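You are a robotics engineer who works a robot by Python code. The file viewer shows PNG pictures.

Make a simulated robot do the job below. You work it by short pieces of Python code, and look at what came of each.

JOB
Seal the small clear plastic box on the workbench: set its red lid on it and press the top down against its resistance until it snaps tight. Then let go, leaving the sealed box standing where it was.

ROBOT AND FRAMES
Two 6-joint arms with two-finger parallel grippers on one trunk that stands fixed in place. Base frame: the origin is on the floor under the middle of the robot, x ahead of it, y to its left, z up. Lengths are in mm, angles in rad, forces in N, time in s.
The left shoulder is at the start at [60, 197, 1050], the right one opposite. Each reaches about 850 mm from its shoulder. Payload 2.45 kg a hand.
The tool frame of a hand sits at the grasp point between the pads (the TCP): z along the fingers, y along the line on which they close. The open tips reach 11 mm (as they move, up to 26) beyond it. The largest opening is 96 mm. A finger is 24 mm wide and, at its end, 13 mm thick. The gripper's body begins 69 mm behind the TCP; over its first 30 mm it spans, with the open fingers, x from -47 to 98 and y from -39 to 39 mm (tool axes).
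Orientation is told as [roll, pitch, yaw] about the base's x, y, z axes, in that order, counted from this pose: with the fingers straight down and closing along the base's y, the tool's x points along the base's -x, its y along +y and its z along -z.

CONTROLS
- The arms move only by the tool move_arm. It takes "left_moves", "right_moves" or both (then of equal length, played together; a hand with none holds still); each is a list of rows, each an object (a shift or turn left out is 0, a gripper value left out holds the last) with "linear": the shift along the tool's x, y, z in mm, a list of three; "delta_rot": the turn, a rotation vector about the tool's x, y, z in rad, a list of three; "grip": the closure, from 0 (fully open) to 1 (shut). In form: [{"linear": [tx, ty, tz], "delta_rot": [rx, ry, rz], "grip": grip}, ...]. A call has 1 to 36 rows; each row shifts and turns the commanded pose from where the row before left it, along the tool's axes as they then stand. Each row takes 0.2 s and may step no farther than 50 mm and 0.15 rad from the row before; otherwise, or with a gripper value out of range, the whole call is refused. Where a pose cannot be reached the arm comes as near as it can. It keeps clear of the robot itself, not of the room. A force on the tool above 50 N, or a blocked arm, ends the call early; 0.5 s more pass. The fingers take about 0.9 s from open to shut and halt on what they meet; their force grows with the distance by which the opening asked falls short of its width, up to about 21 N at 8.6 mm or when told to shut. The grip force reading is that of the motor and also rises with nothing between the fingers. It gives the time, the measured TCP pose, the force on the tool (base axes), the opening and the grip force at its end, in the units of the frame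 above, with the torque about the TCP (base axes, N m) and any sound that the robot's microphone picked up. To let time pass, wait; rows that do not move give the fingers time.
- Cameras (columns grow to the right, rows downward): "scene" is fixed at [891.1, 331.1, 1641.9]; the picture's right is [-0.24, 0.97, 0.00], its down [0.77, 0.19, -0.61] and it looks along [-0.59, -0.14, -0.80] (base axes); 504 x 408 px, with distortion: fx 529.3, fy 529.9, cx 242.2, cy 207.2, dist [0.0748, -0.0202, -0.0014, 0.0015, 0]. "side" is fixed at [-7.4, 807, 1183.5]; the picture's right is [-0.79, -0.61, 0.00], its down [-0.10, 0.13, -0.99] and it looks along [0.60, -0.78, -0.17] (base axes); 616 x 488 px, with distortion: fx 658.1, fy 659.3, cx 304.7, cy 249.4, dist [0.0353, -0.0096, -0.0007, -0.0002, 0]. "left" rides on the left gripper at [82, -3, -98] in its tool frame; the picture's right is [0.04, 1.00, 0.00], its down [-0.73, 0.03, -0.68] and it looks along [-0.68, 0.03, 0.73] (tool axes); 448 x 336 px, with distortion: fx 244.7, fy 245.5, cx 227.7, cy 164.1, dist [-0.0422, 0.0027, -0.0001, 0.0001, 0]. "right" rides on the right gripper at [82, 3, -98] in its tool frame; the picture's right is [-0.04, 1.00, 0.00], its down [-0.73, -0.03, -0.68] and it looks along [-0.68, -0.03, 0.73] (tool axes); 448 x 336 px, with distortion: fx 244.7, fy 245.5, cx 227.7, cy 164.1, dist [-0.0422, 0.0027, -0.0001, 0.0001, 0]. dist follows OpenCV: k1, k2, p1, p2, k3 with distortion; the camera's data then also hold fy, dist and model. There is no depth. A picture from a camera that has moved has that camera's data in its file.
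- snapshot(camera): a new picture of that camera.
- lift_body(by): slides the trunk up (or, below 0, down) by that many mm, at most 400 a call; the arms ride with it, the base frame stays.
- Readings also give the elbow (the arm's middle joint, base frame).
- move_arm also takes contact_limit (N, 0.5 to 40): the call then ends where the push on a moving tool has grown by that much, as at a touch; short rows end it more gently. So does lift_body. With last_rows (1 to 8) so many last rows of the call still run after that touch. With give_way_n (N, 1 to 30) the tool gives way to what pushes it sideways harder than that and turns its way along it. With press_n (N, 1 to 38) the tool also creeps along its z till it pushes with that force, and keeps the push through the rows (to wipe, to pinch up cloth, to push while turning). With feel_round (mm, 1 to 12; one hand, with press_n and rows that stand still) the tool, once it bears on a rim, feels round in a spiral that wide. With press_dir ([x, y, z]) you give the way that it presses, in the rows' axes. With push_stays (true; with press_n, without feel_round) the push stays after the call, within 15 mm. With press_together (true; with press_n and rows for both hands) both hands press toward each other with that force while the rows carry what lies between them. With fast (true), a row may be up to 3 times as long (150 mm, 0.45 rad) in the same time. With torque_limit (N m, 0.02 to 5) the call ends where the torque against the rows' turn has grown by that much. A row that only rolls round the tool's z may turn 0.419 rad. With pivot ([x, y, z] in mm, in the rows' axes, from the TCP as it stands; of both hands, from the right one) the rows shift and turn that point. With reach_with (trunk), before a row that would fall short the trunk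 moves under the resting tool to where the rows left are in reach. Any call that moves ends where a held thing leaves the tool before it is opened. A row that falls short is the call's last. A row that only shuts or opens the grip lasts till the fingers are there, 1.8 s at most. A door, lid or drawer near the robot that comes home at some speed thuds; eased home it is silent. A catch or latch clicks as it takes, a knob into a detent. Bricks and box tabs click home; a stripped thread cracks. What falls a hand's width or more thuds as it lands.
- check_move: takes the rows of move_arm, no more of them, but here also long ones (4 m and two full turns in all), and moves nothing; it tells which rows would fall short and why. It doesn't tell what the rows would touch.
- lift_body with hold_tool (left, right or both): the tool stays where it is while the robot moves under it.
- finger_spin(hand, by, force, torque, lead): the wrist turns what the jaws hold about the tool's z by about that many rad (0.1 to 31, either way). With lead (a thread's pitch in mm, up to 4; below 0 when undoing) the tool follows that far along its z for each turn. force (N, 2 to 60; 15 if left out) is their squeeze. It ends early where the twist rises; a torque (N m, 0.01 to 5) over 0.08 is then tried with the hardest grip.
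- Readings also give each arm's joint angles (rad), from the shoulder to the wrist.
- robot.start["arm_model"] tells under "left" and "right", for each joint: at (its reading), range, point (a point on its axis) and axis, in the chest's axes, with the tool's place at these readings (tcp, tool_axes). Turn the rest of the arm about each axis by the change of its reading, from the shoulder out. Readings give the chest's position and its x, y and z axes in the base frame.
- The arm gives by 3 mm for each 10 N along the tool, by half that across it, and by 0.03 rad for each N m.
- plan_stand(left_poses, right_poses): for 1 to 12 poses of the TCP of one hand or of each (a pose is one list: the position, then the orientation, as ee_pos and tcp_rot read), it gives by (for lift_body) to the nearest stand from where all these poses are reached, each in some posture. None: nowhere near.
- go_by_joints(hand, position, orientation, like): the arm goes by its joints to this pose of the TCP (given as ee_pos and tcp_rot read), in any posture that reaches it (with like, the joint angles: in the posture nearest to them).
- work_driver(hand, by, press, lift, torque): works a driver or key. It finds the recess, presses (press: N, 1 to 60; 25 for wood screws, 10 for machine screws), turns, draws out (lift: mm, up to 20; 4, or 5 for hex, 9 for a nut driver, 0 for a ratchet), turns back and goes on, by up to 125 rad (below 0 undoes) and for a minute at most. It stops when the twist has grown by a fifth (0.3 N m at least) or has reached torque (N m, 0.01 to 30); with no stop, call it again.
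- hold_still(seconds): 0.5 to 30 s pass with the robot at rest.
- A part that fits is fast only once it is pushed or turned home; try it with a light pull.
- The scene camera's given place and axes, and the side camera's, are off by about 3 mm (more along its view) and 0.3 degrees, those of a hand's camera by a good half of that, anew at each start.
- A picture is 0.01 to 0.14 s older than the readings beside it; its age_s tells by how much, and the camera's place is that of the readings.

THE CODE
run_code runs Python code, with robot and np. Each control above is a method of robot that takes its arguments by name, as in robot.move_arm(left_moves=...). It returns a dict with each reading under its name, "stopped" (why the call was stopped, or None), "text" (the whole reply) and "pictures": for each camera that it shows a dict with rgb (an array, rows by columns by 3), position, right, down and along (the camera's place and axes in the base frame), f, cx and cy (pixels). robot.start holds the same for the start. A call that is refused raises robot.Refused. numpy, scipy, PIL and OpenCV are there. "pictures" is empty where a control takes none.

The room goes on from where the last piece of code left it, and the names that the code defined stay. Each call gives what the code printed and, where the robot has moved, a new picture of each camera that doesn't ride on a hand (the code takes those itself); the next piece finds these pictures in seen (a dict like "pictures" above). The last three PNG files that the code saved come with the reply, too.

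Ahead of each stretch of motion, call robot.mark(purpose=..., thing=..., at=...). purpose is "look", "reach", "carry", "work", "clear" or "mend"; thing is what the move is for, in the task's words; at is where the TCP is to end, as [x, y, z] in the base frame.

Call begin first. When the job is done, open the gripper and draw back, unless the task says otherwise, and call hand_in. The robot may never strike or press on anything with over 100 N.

Request:
begin()

```text
The code runs in /workdir/runs/start0.
time: 0.0
left_ee_pos: [282.2, 335.1, 1168.1]
left_tcp_rot: [0.001, 0.0, -0.001]
left_contact_force: [-0.5, -0.5, -0.7]
left_torque: [0.01, -0.01, 0.02]
left_gripper_width: 95.8
left_grasp_force: 0.0
left_joint angles: [0.058, -0.291, 0.0, 1.857, -0.349, 1.555, -0.056]
left_elbow: [-3.0, 306.1, 1360.3]
right_ee_pos: [433.9, 58.6, 1161.0]
right_tcp_rot: [0.001, 0.0, 0.001]
right_contact_force: [0.8, 1.0, 0.2]
right_torque: [0.01, 0.0, 0.02]
right_gripper_width: 96.2
right_grasp_force: 0.1
right_joint angles: [-0.759, 0.641, 0.0, 1.121, -0.251, 1.623, 0.777]
right_elbow: [225.4, -131.6, 1337.5]
trunk travel left (down, up): [-525.0, 65.0]
chest position: [0.5, 2.0, 1048.5]
chest axes: [[1.0, 0.0, -0.0004], [0.0, 1.0, 0.0], [0.0004, 0.0, 1.0]]
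at 0 s; pictures: scene, side
```

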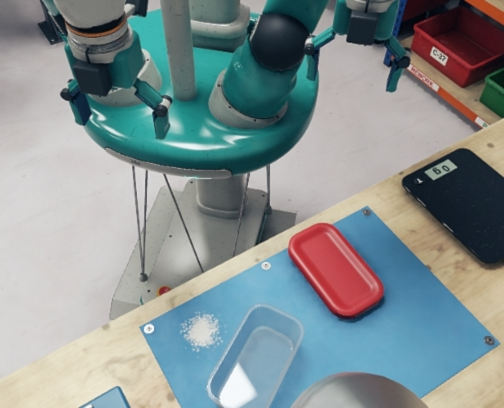

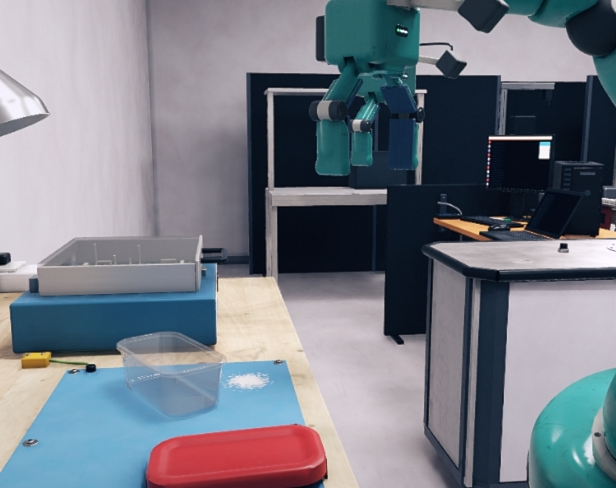

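```python
from PIL import Image
import cv2, json
print({k:(v if k not in('pictures','text') else None) for k,v in robot.start.items()})
P={}
for c in ['scene','side','left','right']:
    r=robot.snapshot(camera=c)
    P[c]=r['pictures'][c]
    print(c,{k:v for k,v in P[c].items() if k!='rgb'})
def sv(p,name,box=None,s=3):
    im=Image.fromarray(p['rgb'] if isinstance(p,dict) else p)
    if box: im=im.crop(box)
    im=im.resize((int(im.width*s),int(im.height*s)),Image.BICUBIC); im.save(name)
sv(P['scene'],'a.png',(150,200,430,408),4)
sv(P['side'],'b.png',(80,310,360,488),4)
sv(np.hstack([P['left']['rgb'],P['right']['rgb']]),'c.png',None,2)
```

```text
{'stopped': None, 'text': None, 'time': 0.0, 'left_ee_pos': [282.2, 335.1, 1168.1], 'left_tcp_rot': [0.001, 0.0, -0.001], 'left_contact_force': [-0.5, -0.5, -0.7], 'left_torque': [0.01, -0.01, 0.02], 'left_gripper_width': 95.8, 'left_grasp_force': 0.0, 'left_joint angles': [0.058, -0.291, 0.0, 1.857, -0.349, 1.555, -0.056], 'left_elbow': [-3.0, 306.1, 1360.3], 'right_ee_pos': [433.9, 58.6, 1161.0], 'right_tcp_rot': [0.001, 0.0, 0.001], 'right_contact_force': [0.8, 1.0, 0.2], 'right_torque': [0.01, 0.0, 0.02], 'right_gripper_width': 96.2, 'right_grasp_force': 0.1, 'right_joint angles': [-0.759, 0.641, 0.0, 1.121, -0.251, 1.623, 0.777], 'right_elbow': [225.4, -131.6, 1337.5], 'trunk travel left (down, up)': [-525.0, 65.0], 'chest position': [0.5, 2.0, 1048.5], 'chest axes': [[1.0, 0.0, -0.0004], [0.0, 1.0, 0.0], [0.0004, 0.0, 1.0]], 'pictures': None, 'arm_model': {'left': {'at': [0.05742, -0.29164, 0.0, 1.8572, -0.34872, 1.55544, -0.05585], 'range': [[-2.25147, 2.25147], [-1.46608, 2.05949], [0.0, 0.0], [0.03491, 2.56563], [-2.86234, 2.86234], [-2.00713, 2.00713], [-3.00197, 3.00197]], 'point': [[59.7, 142.9, -147.0], [59.6,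 197.2, 1.5], [30.7, 228.6, 92.4], [-2.7, 307.2, 313.5], [88.2, 324.5, 345.6], [281.8, 335.3, 342.8], [281.9, 335.3, 272.8]], 'axis': [[-0.0003, 0.3429, 0.9394], [-0.0573, 0.9378, -0.3423], [0.0, 0.0, 0.0], [-0.0573, 0.9378, -0.3423], [-0.9984, -0.0558, 0.0143], [-0.0558, 0.9984, -0.0007], [-0.001, 0.0006, 1.0]], 'slides': [False, False, False, False, False, False, False], 'tcp': [282.1, 335.2, 121.2], 'tool_axes': [[-1.0, 0.0, -0.001], [0.0, 1.0, -0.0006], [0.001, -0.0006, -1.0]]}, 'right': {'at': [-0.75835, 0.64123, 0.0, 1.1212, -0.25168, 1.62333, 0.77615], 'range': [[-2.25147, 2.25147], [-1.46608, 2.05949], [0.0, 0.0], [0.03491, 2.56563], [-2.86234, 2.86234], [-2.00713, 2.00713], [-3.00197, 3.00197]], 'point': [[59.7, -143.0, -147.0], [59.6, -197.2, 1.5], [103.2, -186.0, 91.3], [225.5, -134.2, 287.6], [295.5, -77.9, 326.7], [433.7, 57.8, 337.0], [433.7, 57.8, 267.0]], 'axis': [[0.0003, 0.3429, -0.9394], [-0.6879, 0.6819, 0.2487], [0.0, 0.0, 0.0], [-0.6879, 0.6819, 0.2487], [0.7126, 0.6996, 0.0528], [-0.7006, 0.7136, 0.0], [0.0002, 0.0002, -1.0]], 'slides': [False, False, False, False, False, False, False], 'tcp': [433.7, 57.8, 115.4], 'tool_axes': [[-1.0, -0.0001, -0.0002], [-0.0001, 1.0, 0.0002], [0.0002, 0.0002, -1.0]]}}}
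scene {'position': array([ 891.1,  331.1, 1641.9]), 'right': array([-0.2352,  0.972 ,  0.    ]), 'down': array([ 0.7738,  0.1872, -0.6052]), 'along': array([-0.5882, -0.1423, -0.7961]), 'f': 529.3, 'cx': 242.2, 'cy': 207.2, 'fy': 529.9, 'dist': array([ 0.0748, -0.0202, -0.0014,  0.0015,  0.    ]), 'model': 'radial', 'age_s': 0.062}
side {'position': array([  -7.4,  807. , 1183.5]), 'right': array([-0.7936, -0.6085,  0.    ]), 'down': array([-0.1017,  0.1326, -0.9859]), 'along': array([ 0.5999, -0.7824, -0.1671]), 'f': 658.1, 'cx': 304.7, 'cy': 249.4, 'fy': 659.3, 'dist': array([ 0.0353, -0.0096, -0.0007, -0.0002,  0.    ]), 'model': 'radial', 'age_s': 0.103}
left {'position': array([ 200.6,  330.7, 1265.2]), 'right': array([-4.090e-02,  9.992e-01,  2.000e-04]), 'down': array([0.7339, 0.0299, 0.6786]), 'along': array([ 0.678 ,  0.0279, -0.7345]), 'f': 244.7, 'cx': 227.7, 'cy': 164.1, 'fy': 245.5, 'dist': array([-0.0422,  0.0027, -0.0001,  0.0001,  0.    ]), 'model': 'radial', 'age_s': 0.031}
right {'position': array([ 352.4,   61.7, 1259.5]), 'right': array([ 3.990e-02,  9.992e-01, -3.000e-04]), 'down': array([ 0.7336, -0.0291,  0.6789]), 'along': array([ 0.6783, -0.0274, -0.7342]), 'f': 244.7, 'cx': 227.7, 'cy': 164.1, 'fy': 245.5, 'dist': array([-0.0422,  0.0027, -0.0001,  0.0001,  0.    ]), 'model': 'radial', 'age_s': 0.037}
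at 0 s; pictures: a.png, b.png, c.png
```

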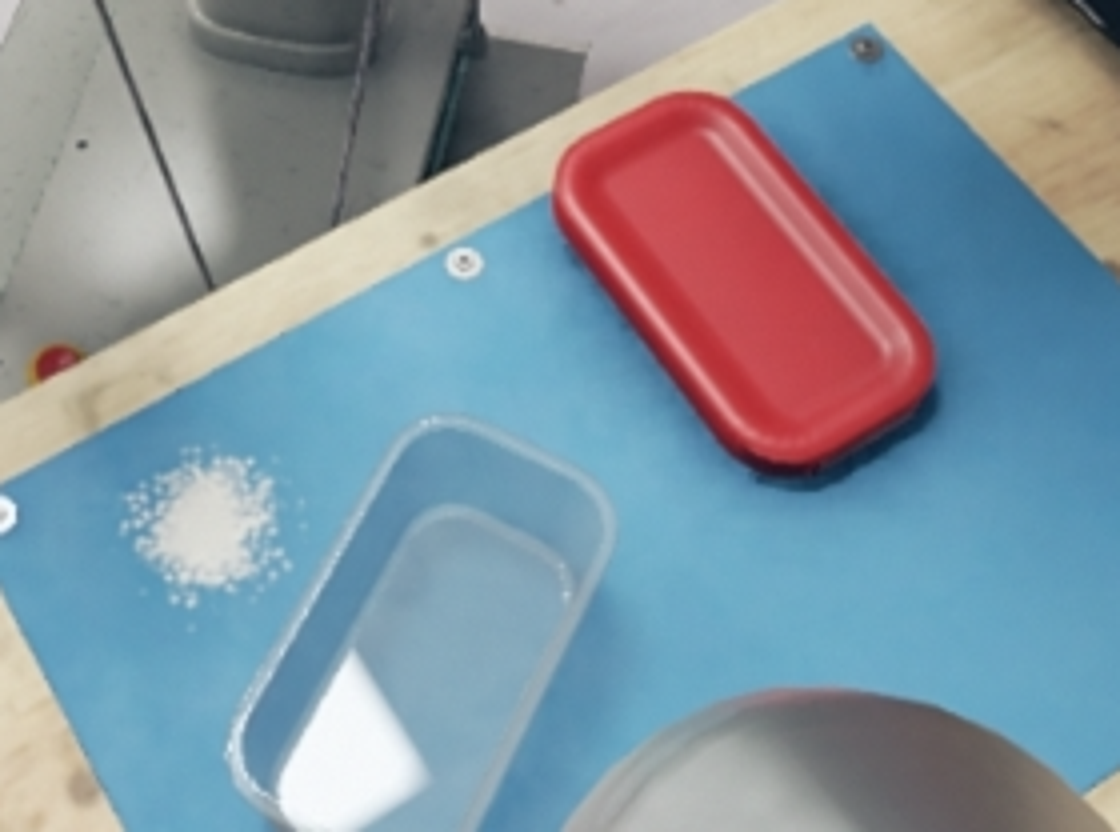

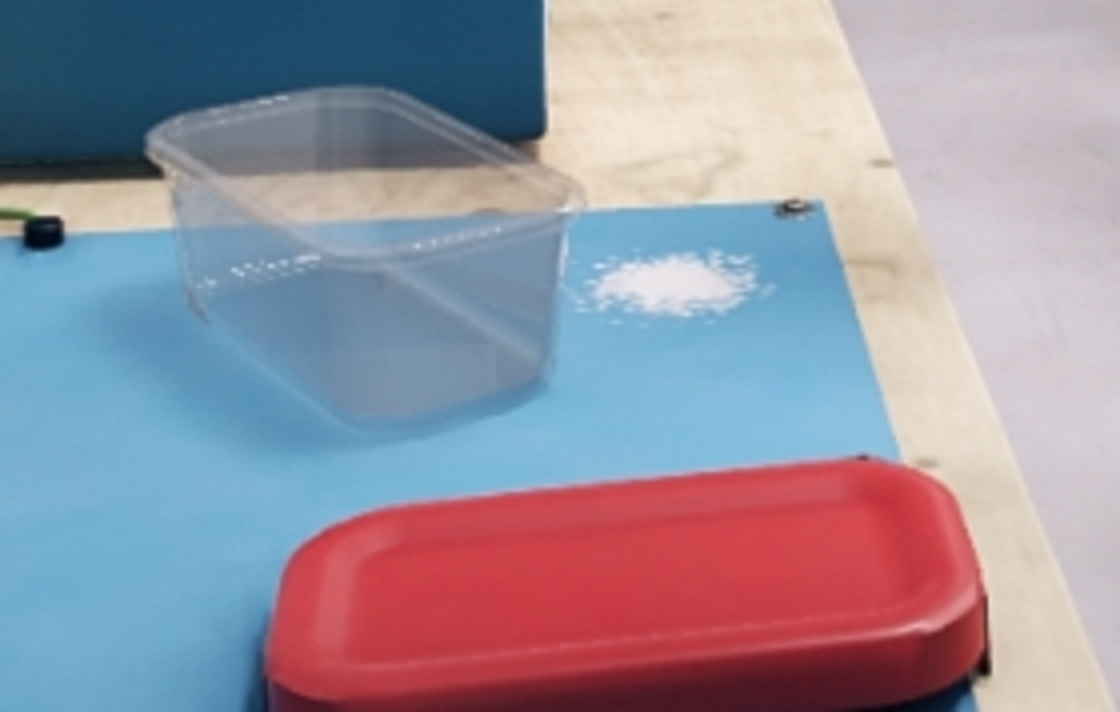

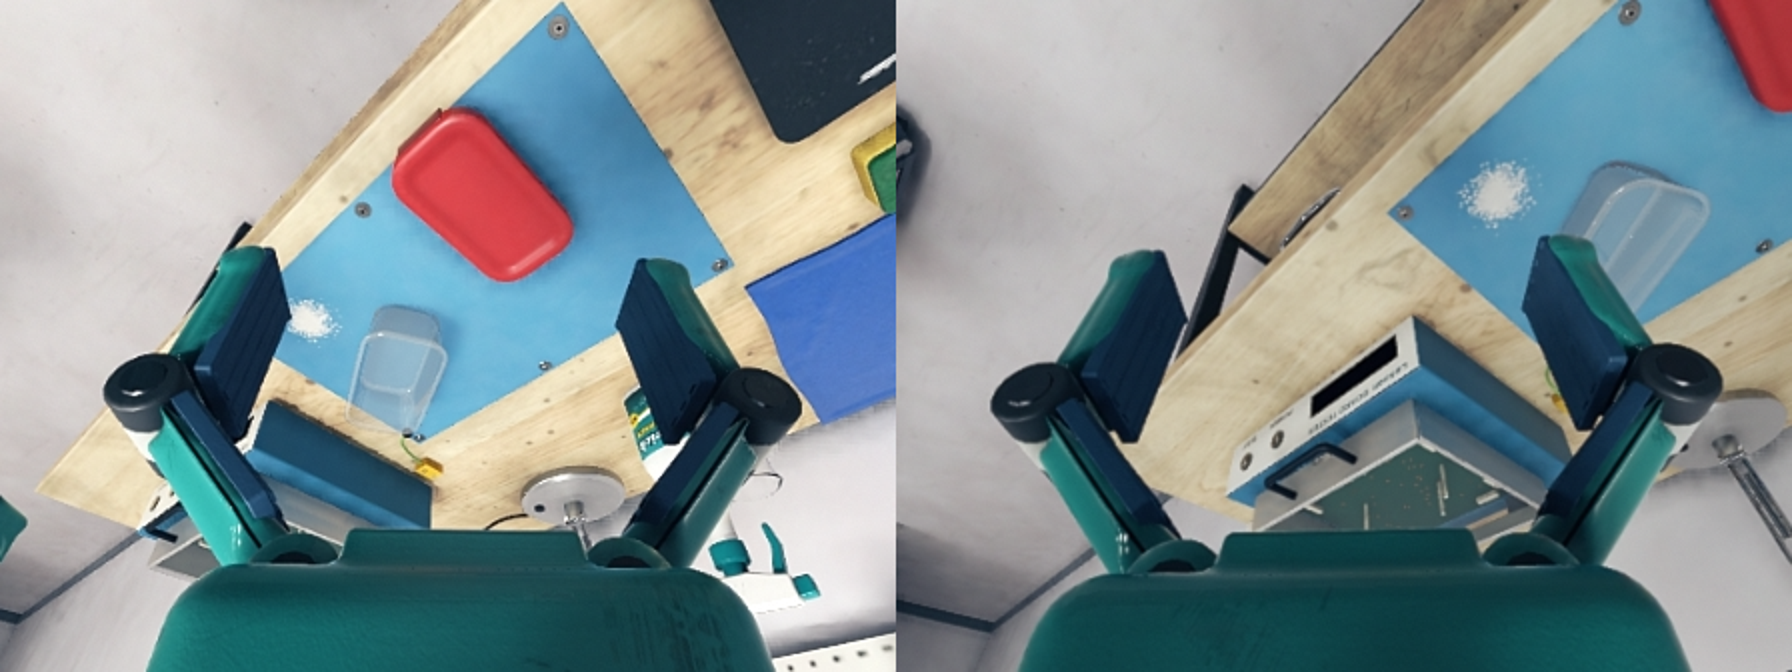

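```python
def snap(c,n=1):
    ims=[]
    for i in range(n):
        p=robot.snapshot(camera=c)['pictures'][c]; ims.append(p['rgb'].astype(float))
    p=dict(p); p['rgb']=np.clip(np.mean(ims,0)+.5,0,255).astype(np.uint8); return p
for c in P: P[c]=snap(c,4)
def Kd(p): return np.array([[p['f'],0,p['cx']],[0,p['fy'],p['cy']],[0,0,1.]]),np.array(p['dist'],float)
def Rc(p):
    R=np.array([p['right'],p['down'],p['along']],float); u,s,v=np.linalg.svd(R); return u@v
def proj(p,X):
    X=np.atleast_2d(np.array(X,float)); Y=(X-p['position'])@Rc(p).T
    K,d=Kd(p); return cv2.projectPoints(Y,np.zeros(3),np.zeros(3),K,d)[0][:,0]
def ray(p,uv):
    K,d=Kd(p); n=cv2.undistortPoints(np.array(uv,float).reshape(-1,1,2),K,d)[:,0]
    v=np.c_[n,np.ones(len(n))]@Rc(p); return v/np.linalg.norm(v,axis=1)[:,None]
def onz(p,uv,z):
    v=ray(p,uv); return p['position']+v*((z-p['position'][2])/v[:,2])[:,None]
def tri(obs):
    A=np.zeros((3,3));b=np.zeros(3)
    for p,uv in obs:
        v=ray(p,uv)[0];M=np.eye(3)-np.outer(v,v);A+=M;b+=M@p['position']
    X=np.linalg.solve(A,b); return X.round(1),[ (proj(p,X)[0]-uv).round(1) for p,uv in obs]
sv(P['left'],'a.png',(130,0,380,240),4)
sv(P['right'],'b.png',(230,0,448,200),5)
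sv(P['side'],'c.png',(0,0,616,488),2)
```

```text
at 0 s; pictures: a.png, b.png, c.png
```

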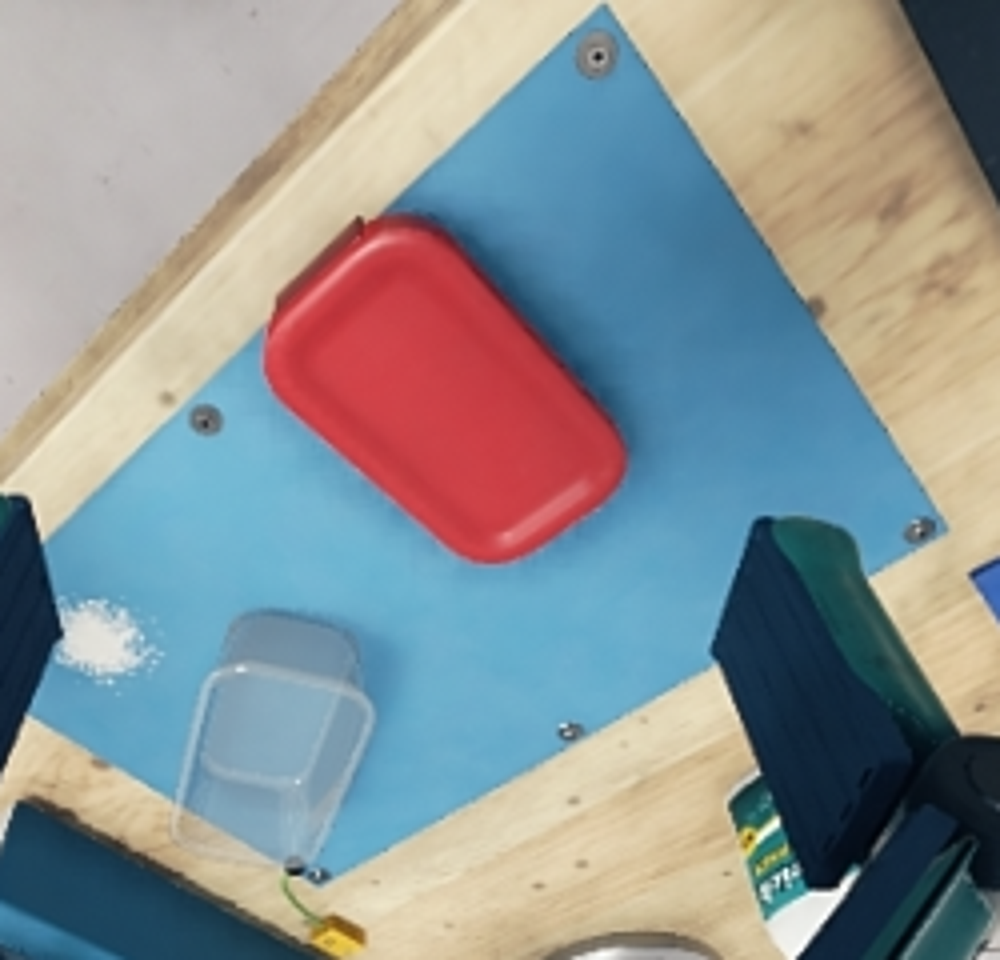

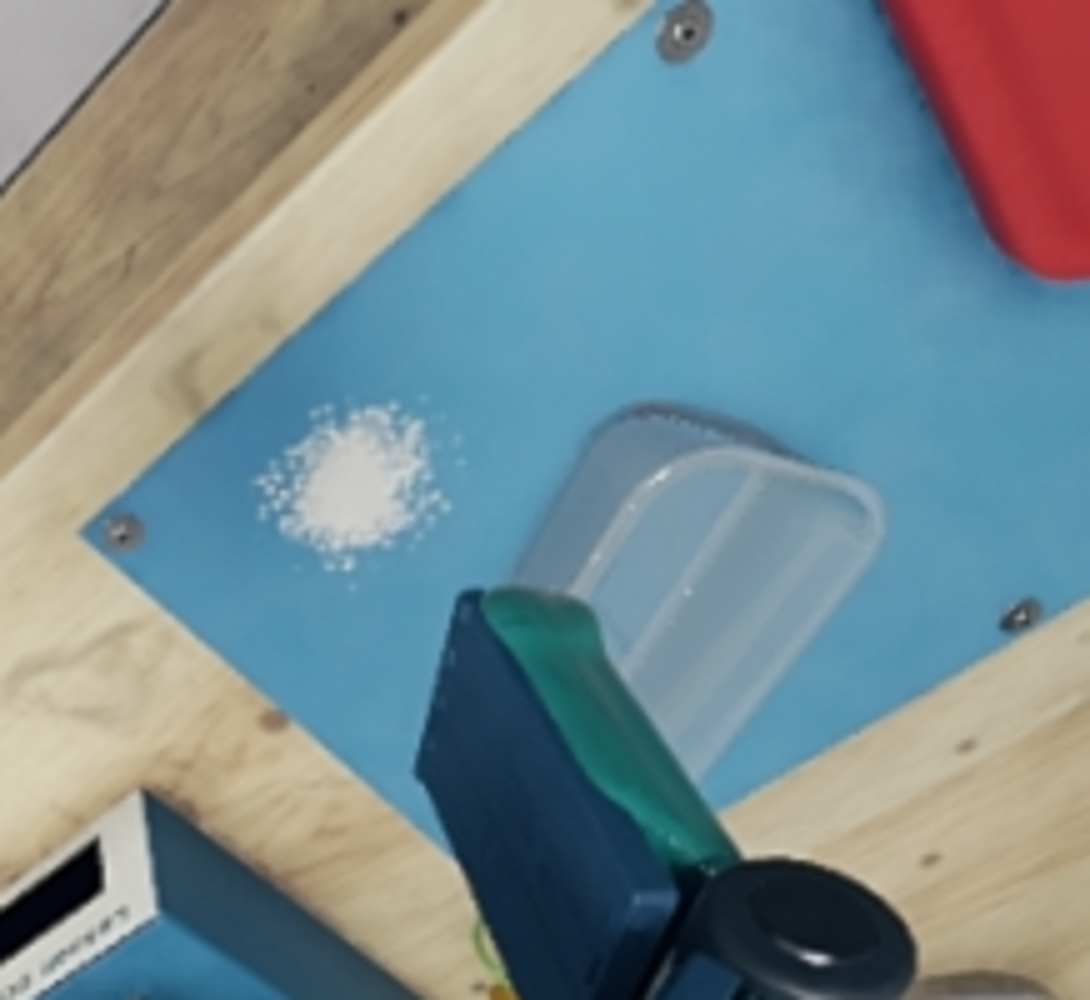

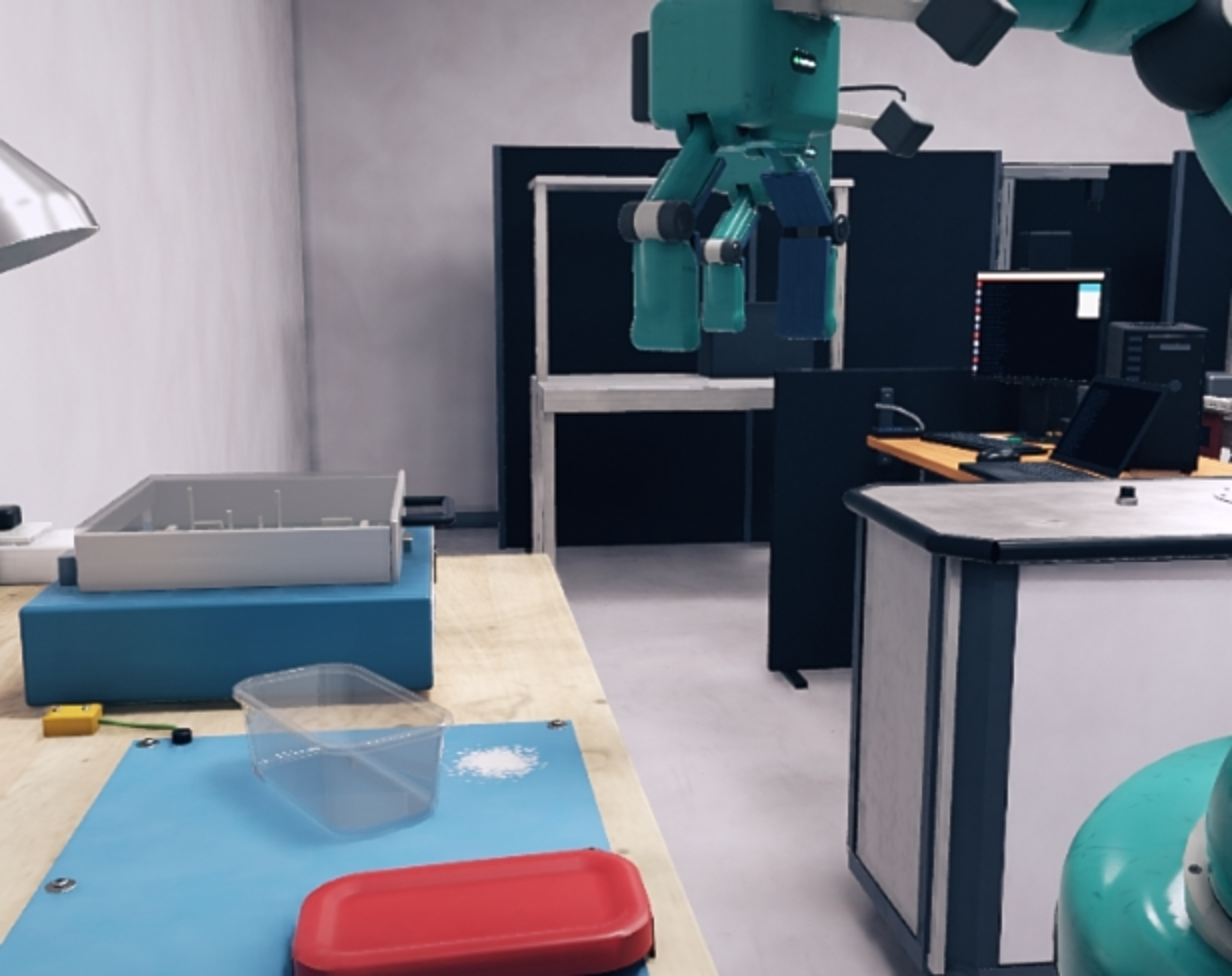

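```python
def c2(uv,o,s): return np.array([(uv[0]+.5)/s-.5+o[0],(uv[1]+.5)/s-.5+o[1]])
L=lambda u,v:(P['left'],c2((u,v),(130,0),4))
Rr=lambda u,v:(P['right'],c2((u,v),(230,0),5))
Sd=lambda u,v:(P['side'],c2((u,v),(0,0),2))
Sc=lambda u,v:(P['scene'],c2((u,v),(150,200),4))
print('near mid',tri([L(205,419),Rr(686,33),Sc(464,262)]))
print('near left',tri([L(597,56),Sc(866,47)]))
print('near right',tri([Rr(121,531),Sc(-3,513),Sd(557,723)]))
print('far mid',tri([L(570,732),Rr(1021,615),Sd(60,884)]))
print('far right',tri([L(316,876),Sd(147,742)]))
print('far left',tri([L(920,530),(P['scene'],np.array([489.5,340]))]))
print('corner',tri([L(605,3),Sc(869,22)]))
print('corner',tri([Rr(79,531),Sd(571,720),(P['scene'],np.array([139,326]))]))
sv(P['left'],'a.png',(185,40,300,150),9)
sv(P['scene'],'b.png',(275,210,400,335),8)
sv(P['side'],'c.png',(130,410,350,488),6)
```

```text
near mid (array([425.8, 256.6, 862.2]), [array([ 1.3, -0.7]), array([0.4, 1.1]), array([-1.8, -0.6])])
near left (array([273.6, 410.9, 864.4]), [array([ 2.3, -0. ]), array([-1.9, -0. ])])
near right (array([580. , 102.5, 861.6]), [array([1.3, 0.9]), array([-1.3, -0.7]), array([0.7, 1.3])])
far mid (array([628. , 457.2, 862.1]), [array([ 0.7, -0.3]), array([-0.2,  1.2]), array([2.1, 0.7])])
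far right (array([788.8, 300.8, 860.1]), [array([0.1, 0.4]), array([0.5, 0.6])])
far left (array([475.3, 615.2, 860.7]), [array([2.2, 0.2]), array([-2.9,  0.5])])
corner (array([257.3, 411.1, 862.6]), [array([ 2.3, -0. ]), array([-1.8, -0. ])])
corner (array([580. ,  86.6, 860. ]), [array([0.9, 0.8]), array([0.6, 1. ]), array([-0.9, -0.5])])
at 0 s; pictures: a.png, b.png, c.png
```

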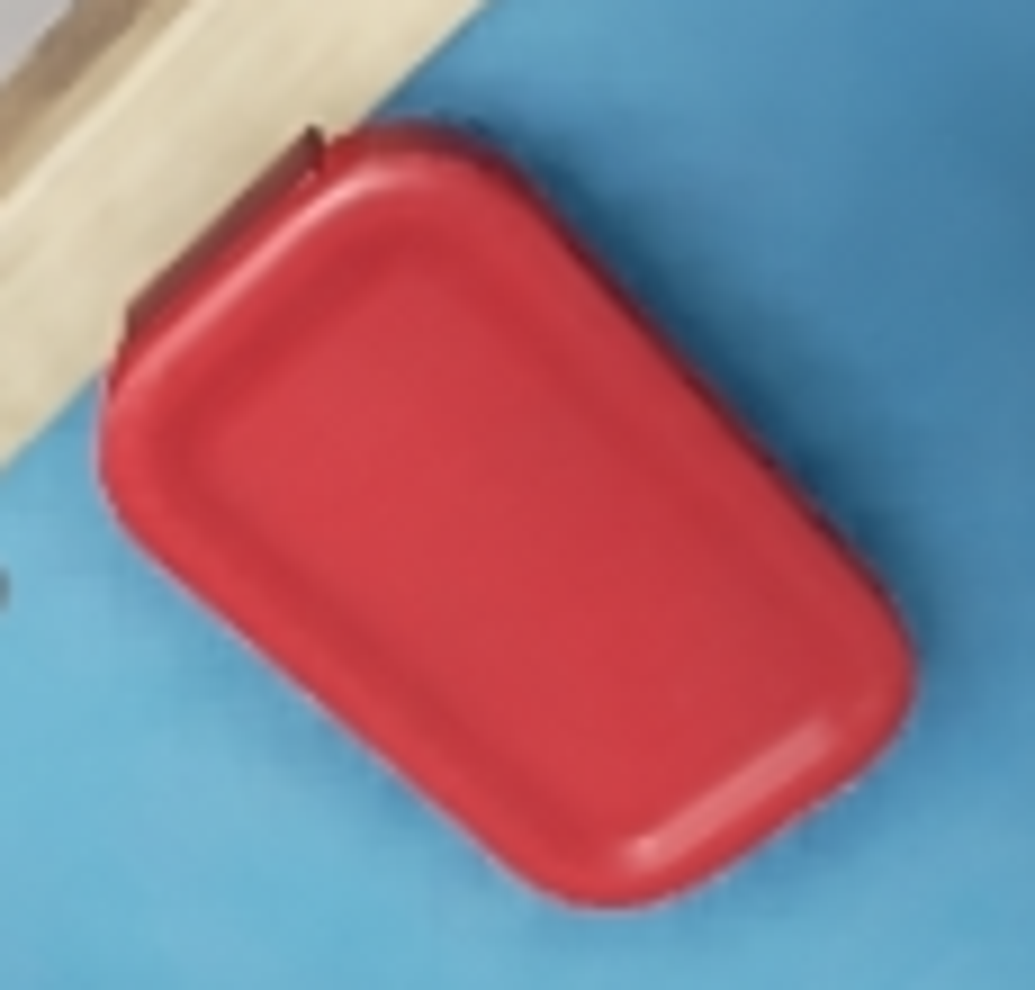

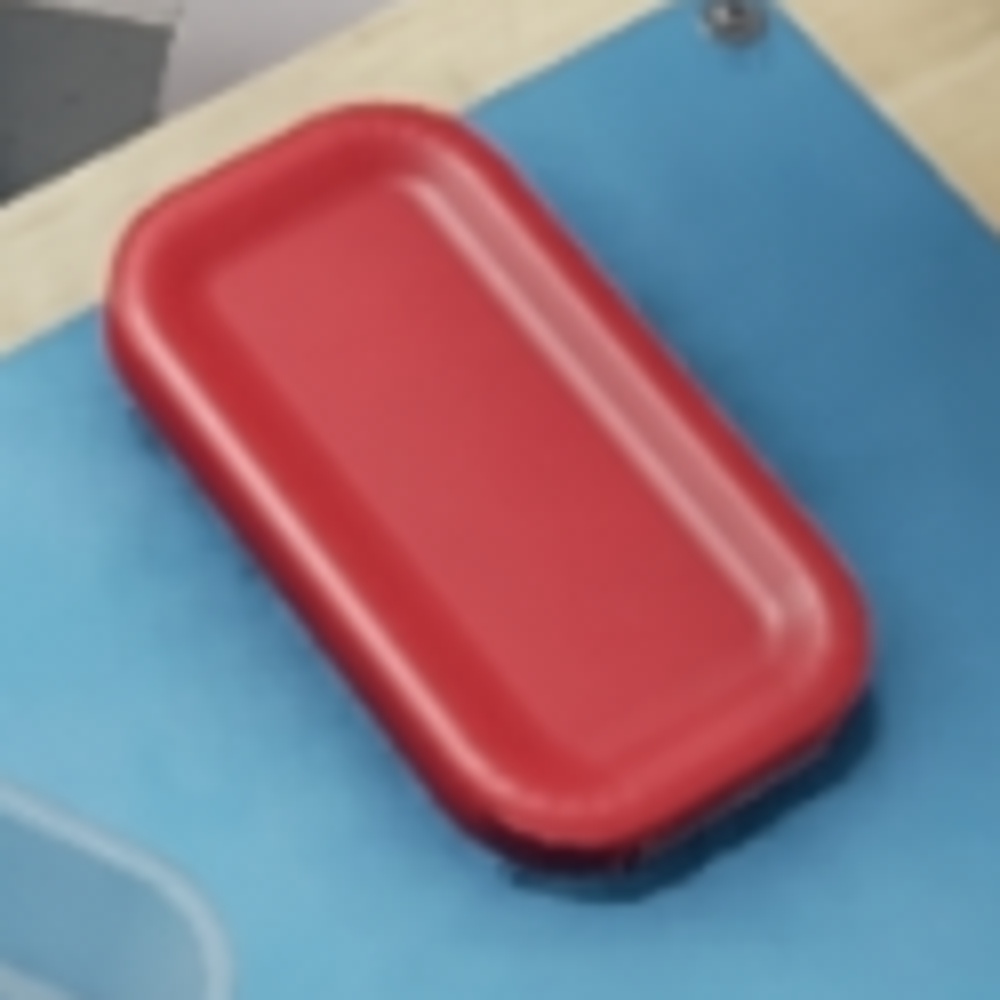

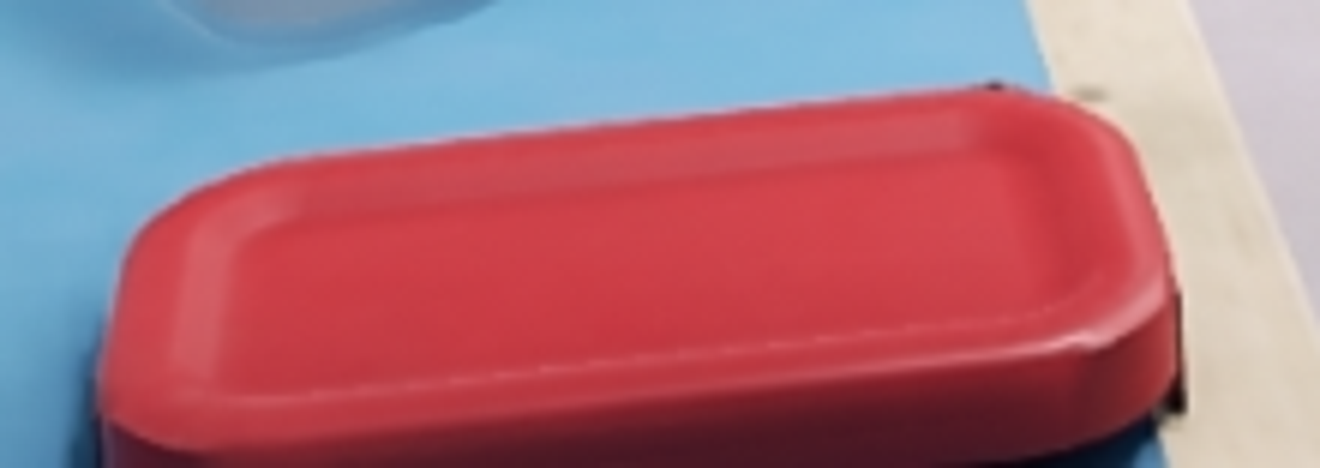

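```python
from scipy.optimize import least_squares
from scipy.spatial.transform import Rotation as Ro
from scipy.spatial import ConvexHull
def rrect(cx,cy,z,yaw,a,b,r,n=12):
    pts=[]
    for k,(sx,sy) in enumerate([(1,1),(-1,1),(-1,-1),(1,-1)]):
        t=np.linspace(k*np.pi/2,(k+1)*np.pi/2,n)
        pts.append(np.c_[sx*(a-r)+r*np.cos(t),sy*(b-r)+r*np.sin(t)])
    q=np.vstack(pts); c,s=np.cos(yaw),np.sin(yaw)
    return np.c_[cx+c*q[:,0]-s*q[:,1],cy+s*q[:,0]+c*q[:,1],np.full(len(q),z)]
def sdist(poly,pts):
    A=poly;B=np.roll(poly,-1,0);d=B-A
    w=pts[:,None]-A[None];t=np.clip((w*d).sum(2)/((d*d).sum(1)+1e-12),0,1)
    e=w-t[...,None]*d;D=np.linalg.norm(e,axis=2);i=D.argmin(1);k=np.arange(len(pts))
    cen=poly.mean(0);sg=np.sign((e[k,i]*np.c_[d[i,1],-d[i,0]]).sum(1))*np.sign(((A[i]-cen)*np.c_[d[i,1],-d[i,0]]).sum(1))
    return D[k,i]*sg
def redcont(p,S=4,roi=None):
    im=cv2.resize(p['rgb'],None,fx=S,fy=S,interpolation=cv2.INTER_CUBIC).astype(float)
    m=((im[...,0]-im[...,1])>30)&(im[...,0]>1.3*im[...,1])
    m=m.astype(np.uint8)
    if roi is not None:
        mm=np.zeros_like(m);mm[roi[1]*S:roi[3]*S,roi[0]*S:roi[2]*S]=1;m*=mm
    cs,_=cv2.findContours(m,cv2.RETR_EXTERNAL,cv2.CHAIN_APPROX_NONE)
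    c=max(cs,key=cv2.contourArea)[:,0].astype(float);c=(c+.5)/S-.5
    h,w=p['rgb'].shape[:2]
    return c[(c[:,0]>2)&(c[:,1]>2)&(c[:,0]<w-3)&(c[:,1]<h-3)][::8]
C={'scene':redcont(P['scene'],roi=(275,210,400,335)),'left':redcont(P['left']),'side':redcont(P['side'],roi=(130,410,350,488)),'right':redcont(P['right'])}
def lidsil(p,x):
    cx,cy,z,yaw,a,b,r,h=x
    X=np.vstack([rrect(cx,cy,z,yaw,a-2,b-2,r-2),rrect(cx,cy,z-2,yaw,a,b,r),rrect(cx,cy,z-h,yaw,a,b,r)])
    uv=proj(p,X);return uv[ConvexHull(uv).vertices]
f=lambda x:np.concatenate([sdist(lidsil(P[c],x),C[c]) for c in C])
s=least_squares(f,[410,370,885,.78,80,45,20,15],loss='soft_l1');print(s.x.round(2),np.std(s.fun));lid=s.x
Sb=lambda u,v:(P['side'],c2((u,v),(80,310),4))
rim={'scene':[Sc(*q)[1] for q in [(440,416),(405,430),(370,480),(300,598),(240,705),(226,750),(240,795),(500,435),(570,470),(605,495),(617,530),(595,600),(545,720),(500,815)]],
'left':[L(*q)[1] for q in [(240,662),(210,672),(198,705),(185,770),(173,830),(185,852),(300,670),(350,683),(374,710),(365,745),(340,805),(322,848)]],
'right':[Rr(*q)[1] for q in [(735,447),(680,455),(640,490),(590,565),(800,462),(860,481),(886,520),(865,570),(790,670),(720,760)]],
'side':[Sb(*q)[1] for q in [(146,142),(170,118),(230,101),(340,86),(395,90),(480,135),(560,177),(586,200),(560,217),(480,238),(380,259),(320,250),(230,200),(170,165)]]}
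rim={k:np.array(v) for k,v in rim.items()}
f=lambda x:np.concatenate([sdist(proj(P[c],rrect(*x)),rim[c]) for c in rim])
s=least_squares(f,[610,260,920,-.2,75,40,20],loss='soft_l1');print(s.x.round(2),np.std(s.fun));box=s.x
def over(p,polys,name,box_,s=4,ret=False):
    im=Image.fromarray(p['rgb']).crop(box_);im=np.array(im.resize((im.width*s,im.height*s),Image.BICUBIC))
    for i,q in enumerate(polys):
        q=((q-np.array(box_[:2])+.5)*s-.5)
        cv2.polylines(im,[np.round(q*16).astype(np.int32)],True,[(255,255,0),(0,255,0),(255,0,255),(0,0,0)][i%4],1,cv2.LINE_AA,4)
    Image.fromarray(im).save(name)
for c,n,b in [('scene','a.png',(150,200,430,408)),('side','b.png',(80,310,360,488)),('left','c.png',(130,0,380,240))]:
    over(P[c],[lidsil(P[c],lid),proj(P[c],rrect(*box))],n,b)
print('lamp', tri([Sd(99,228),(P['scene'],np.array([340.,373]))]))
```

```text
[4.1124e+02 3.6831e+02 8.8300e+02 8.2000e-01 8.5030e+01 4.7930e+01
 2.9590e+01 1.4690e+01] 1.4320976905034084
[ 6.0967e+02  2.8154e+02  9.1996e+02 -2.4000e-01  8.2110e+01  4.4660e+01
  2.6960e+01] 1.546292338771389
lamp (array([ 715.1,  366.6, 1209.2]), [array([-6.2,  0.7]), array([-6.3, -6.2])])
at 0 s; pictures: a.png, b.png, c.png
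```

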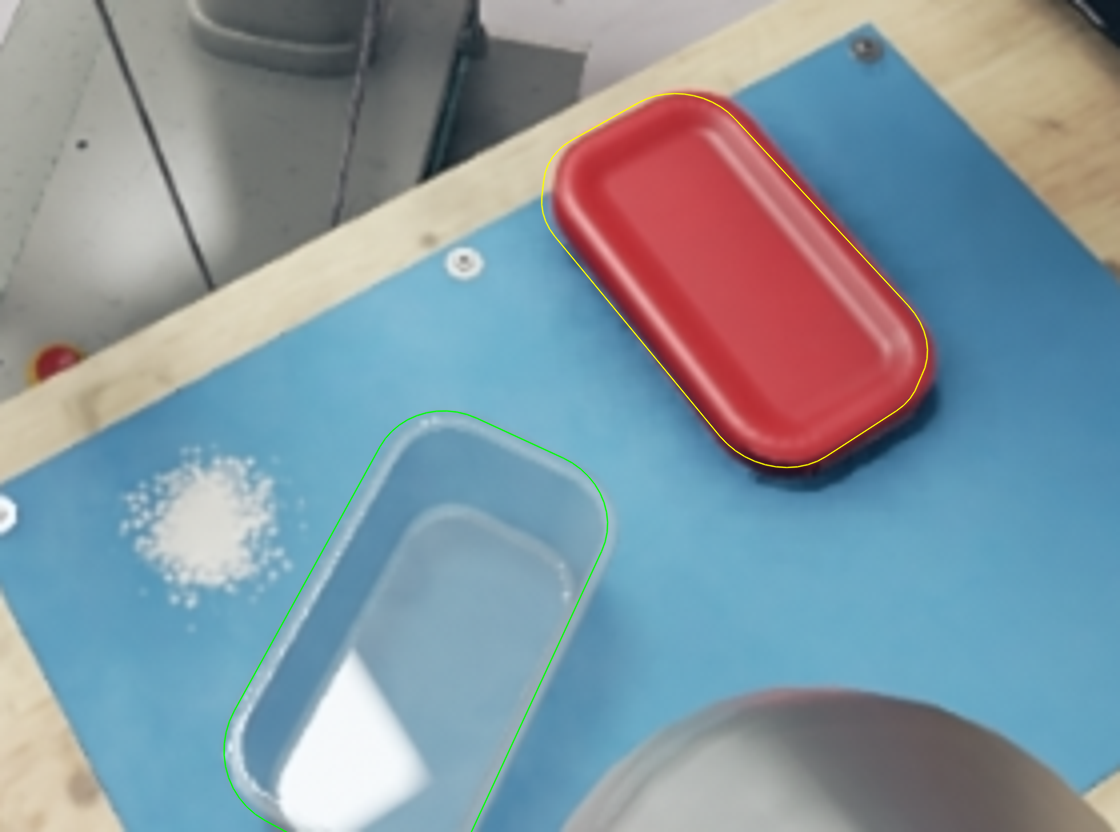

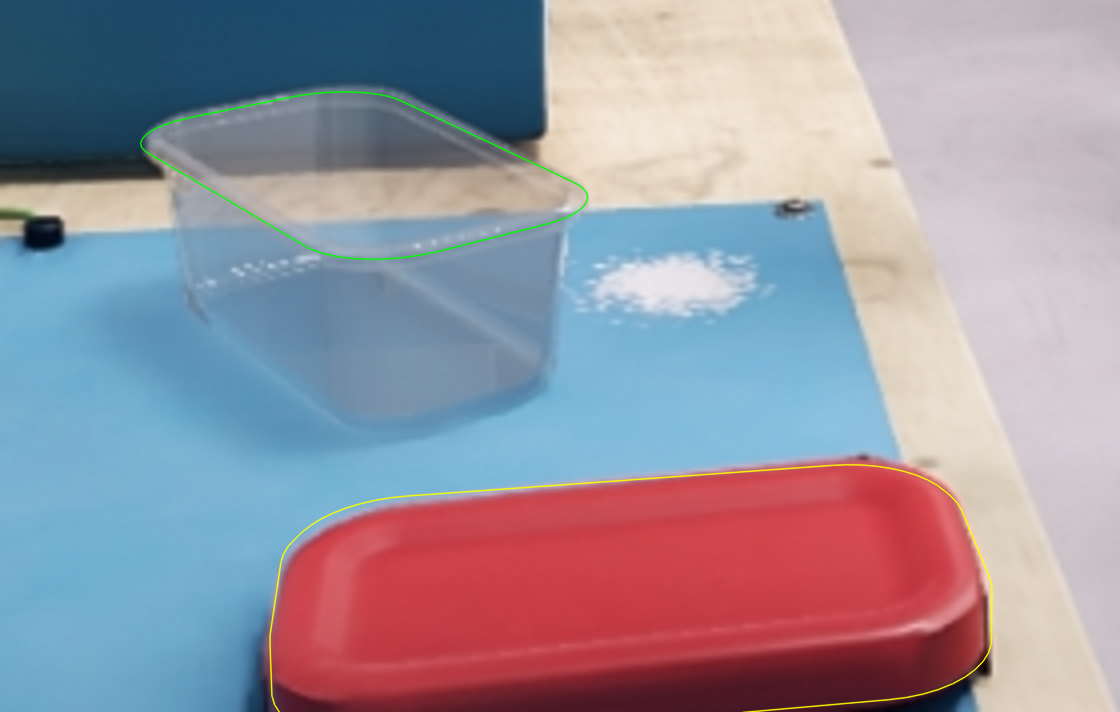

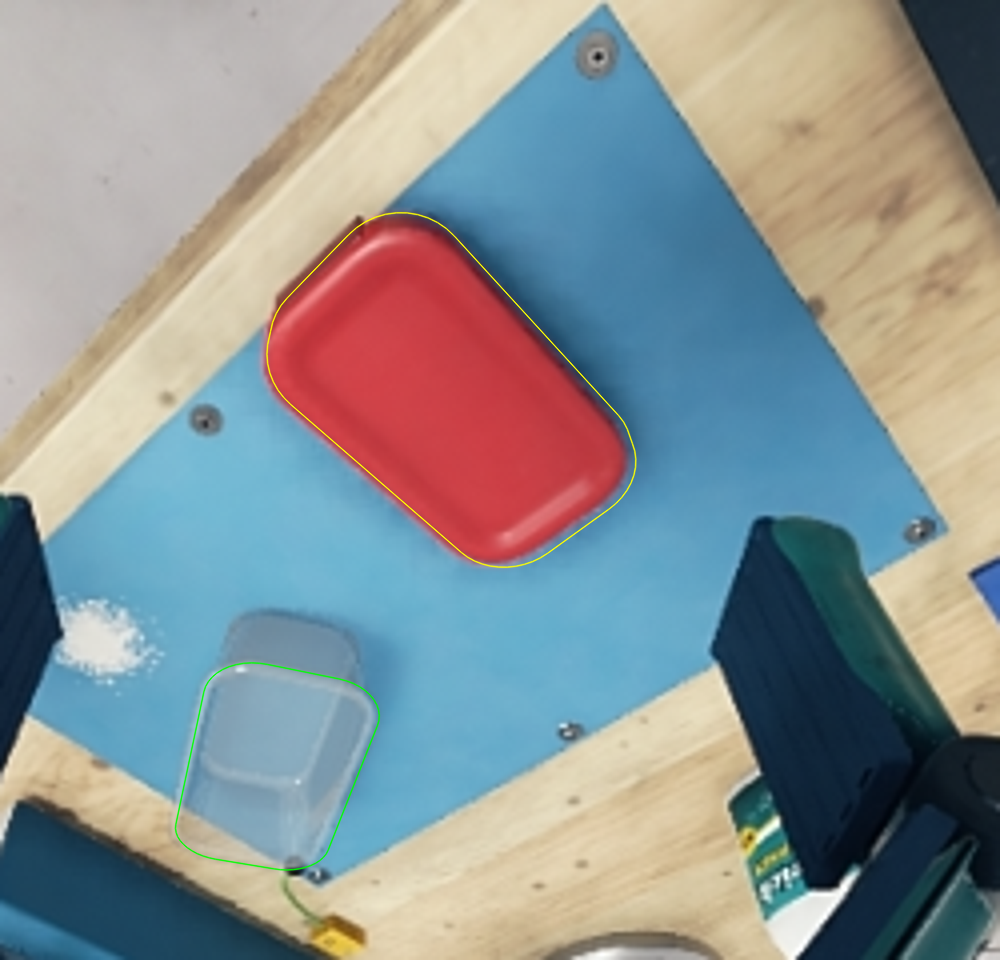

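```python
def adj(p,d):
    q=dict(p);R=Rc(p);q['position']=p['position']+np.array(d[:3])@R
    R2=Ro.from_rotvec(d[3:6]).as_matrix()@R
    q['right'],q['down'],q['along']=R2;return q
cams=['scene','side','left','right']
feat=[{'left':L(205,419)[1],'right':Rr(686,33)[1],'scene':Sc(464,262)[1]},
{'left':L(597,56)[1],'scene':Sc(866,47)[1]},
{'right':Rr(121,531)[1],'scene':Sc(-3,513)[1],'side':Sd(557,723)[1]},
{'left':L(570,732)[1],'right':Rr(1021,615)[1],'side':Sd(60,884)[1]},
{'left':L(316,876)[1],'side':Sd(147,742)[1]},
{'left':L(920,530)[1],'scene':np.array([489.5,340])},
{'left':L(605,3)[1],'scene':Sc(869,22)[1]},
{'right':Rr(79,531)[1],'side':Sd(571,720)[1],'scene':np.array([139,326.])}]
def edgepts(p,poly,chan,w=3,step=2.0,minc=15):
    # subpixel edge along normals of closed polygon
    from scipy.ndimage import map_coordinates
    q=np.vstack([poly,poly[:1]]);s=np.r_[0,np.cumsum(np.linalg.norm(np.diff(q,axis=0),axis=1))]
    t=np.arange(0,s[-1],step);g=lambda t:np.c_[np.interp(t%s[-1],s,q[:,0]),np.interp(t%s[-1],s,q[:,1])]
    c=g(t);d=g(t+1)-g(t-1);n=np.c_[d[:,1],-d[:,0]];n/=np.linalg.norm(n,axis=1)[:,None]
    n*=np.sign(((c-c.mean(0))*n).sum(1))[:,None]
    o=np.arange(-w,w+.01,.1);out=[];H,W=chan.shape
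    for ci,ni in zip(c,n):
        xy=ci+o[:,None]*ni
        if xy.min()<0 or xy[:,0].max()>W-1 or xy[:,1].max()>H-1: continue
        v=map_coordinates(chan,[xy[:,1],xy[:,0]],order=1)
        a,b=v[:5].mean(),v[-5:].mean()
        if a-b<minc: continue
        k=np.where((v[:-1]>=(a+b)/2)&(v[1:]<(a+b)/2))[0]
        if len(k)==0: continue
        k=k[-1];out.append(ci+ni*(o[k]+.1*(v[k]-(a+b)/2)/(v[k]-v[k+1])))
    return np.array(out)
def redness(p):
    im=p['rgb'].astype(float);return 255-im[...,1]
C2={}
for c in C:
    f=lambda d:sdist(lidsil(P[c],lid)+d,C[c])
    d=least_squares(f,[0,0]).x
    C2[c]=edgepts(P[c],lidsil(P[c],lid)+d,redness(P[c]),minc=25)
    print(c,len(C2[c]))
def f(x):
    Q={c:adj(P[c],x[6*i:6*i+6]) for i,c in enumerate(cams)};r=[]
    for i,c in enumerate(cams):
        k=1 if i<2 else .6
        r+=[x[6*i:6*i+3]/(np.array([2,2,4])*k),x[6*i+3:6*i+6]/(.004*k if i<2 else .004)]
    l=x[24:32];b=x[32:39];X=x[39:].reshape(-1,3)
    for c in cams:
        r.append(sdist(lidsil(Q[c],l),C2[c])/1.0);r.append(sdist(proj(Q[c],rrect(*b)),rim[c])/.6)
    for Xi,ft in zip(X,feat):
        for c in ft:r.append((proj(Q[c],Xi)[0]-ft[c])/.4)
    r.append((X[:6,2]-X[:6,2].mean())/.5);r.append((X[6:,2]+1.5-X[:6,2].mean())/1)
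    return np.concatenate(r)
x0=np.r_[np.zeros(24),lid,box,np.concatenate([tri([(P[c],ft[c]) for c in ft])[0] for ft in feat])]
s=least_squares(f,x0,loss='soft_l1',x_scale='jac');x=s.x
np.set_printoptions(suppress=True,precision=3,linewidth=150)
print(x[:24].reshape(4,6));print(x[24:32]);print(x[32:39]);print(x[39:].reshape(-1,3),np.std(s.fun))
print(np.sqrt(np.diag(np.linalg.inv(s.jac.T@s.jac)))[24:39])
D={c:x[6*i:6*i+6] for i,c in enumerate(cams)};lid=x[24:32];box=x[32:39];X0=x[39:].reshape(-1,3)
Q={c:adj(P[c],D[c]) for c in cams}
for c,n,b in [('scene','a.png',(150,200,430,408)),('side','b.png',(80,310,360,488)),('left','c.png',(130,0,380,240))]:
    over(Q[c],[lidsil(Q[c],lid),proj(Q[c],rrect(*box))],n,b)
```

```text
scene 90
left 113
side 122
right 36
[[-3.055 -1.138  2.007  0.008  0.001  0.   ]
 [ 0.997 -1.058 -2.402  0.007  0.001 -0.013]
 [ 1.154 -0.278  0.793  0.002 -0.004 -0.003]
 [-0.031  0.428  5.337  0.004 -0.002 -0.002]]
[414.633 368.843 876.868   0.802  85.424  49.115  31.108  16.944]
[614.844 281.441 915.826  -0.253  82.549  45.533  27.802]
[[430.601 256.98  857.755]
 [276.112 411.781 857.689]
 [584.906 101.895 857.036]
 [634.92  460.418 858.286]
 [792.864 303.526 857.848]
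 [478.289 616.417 857.844]
 [259.645 412.031 855.852]
 [585.004  85.667 855.081]] 0.8047545414109633
[1.915 1.685 2.602 0.005 0.488 0.391 0.875 1.123 2.345 1.69  2.575 0.008 1.007 0.425 1.776]
at 0 s; pictures: a.png, b.png, c.png
```

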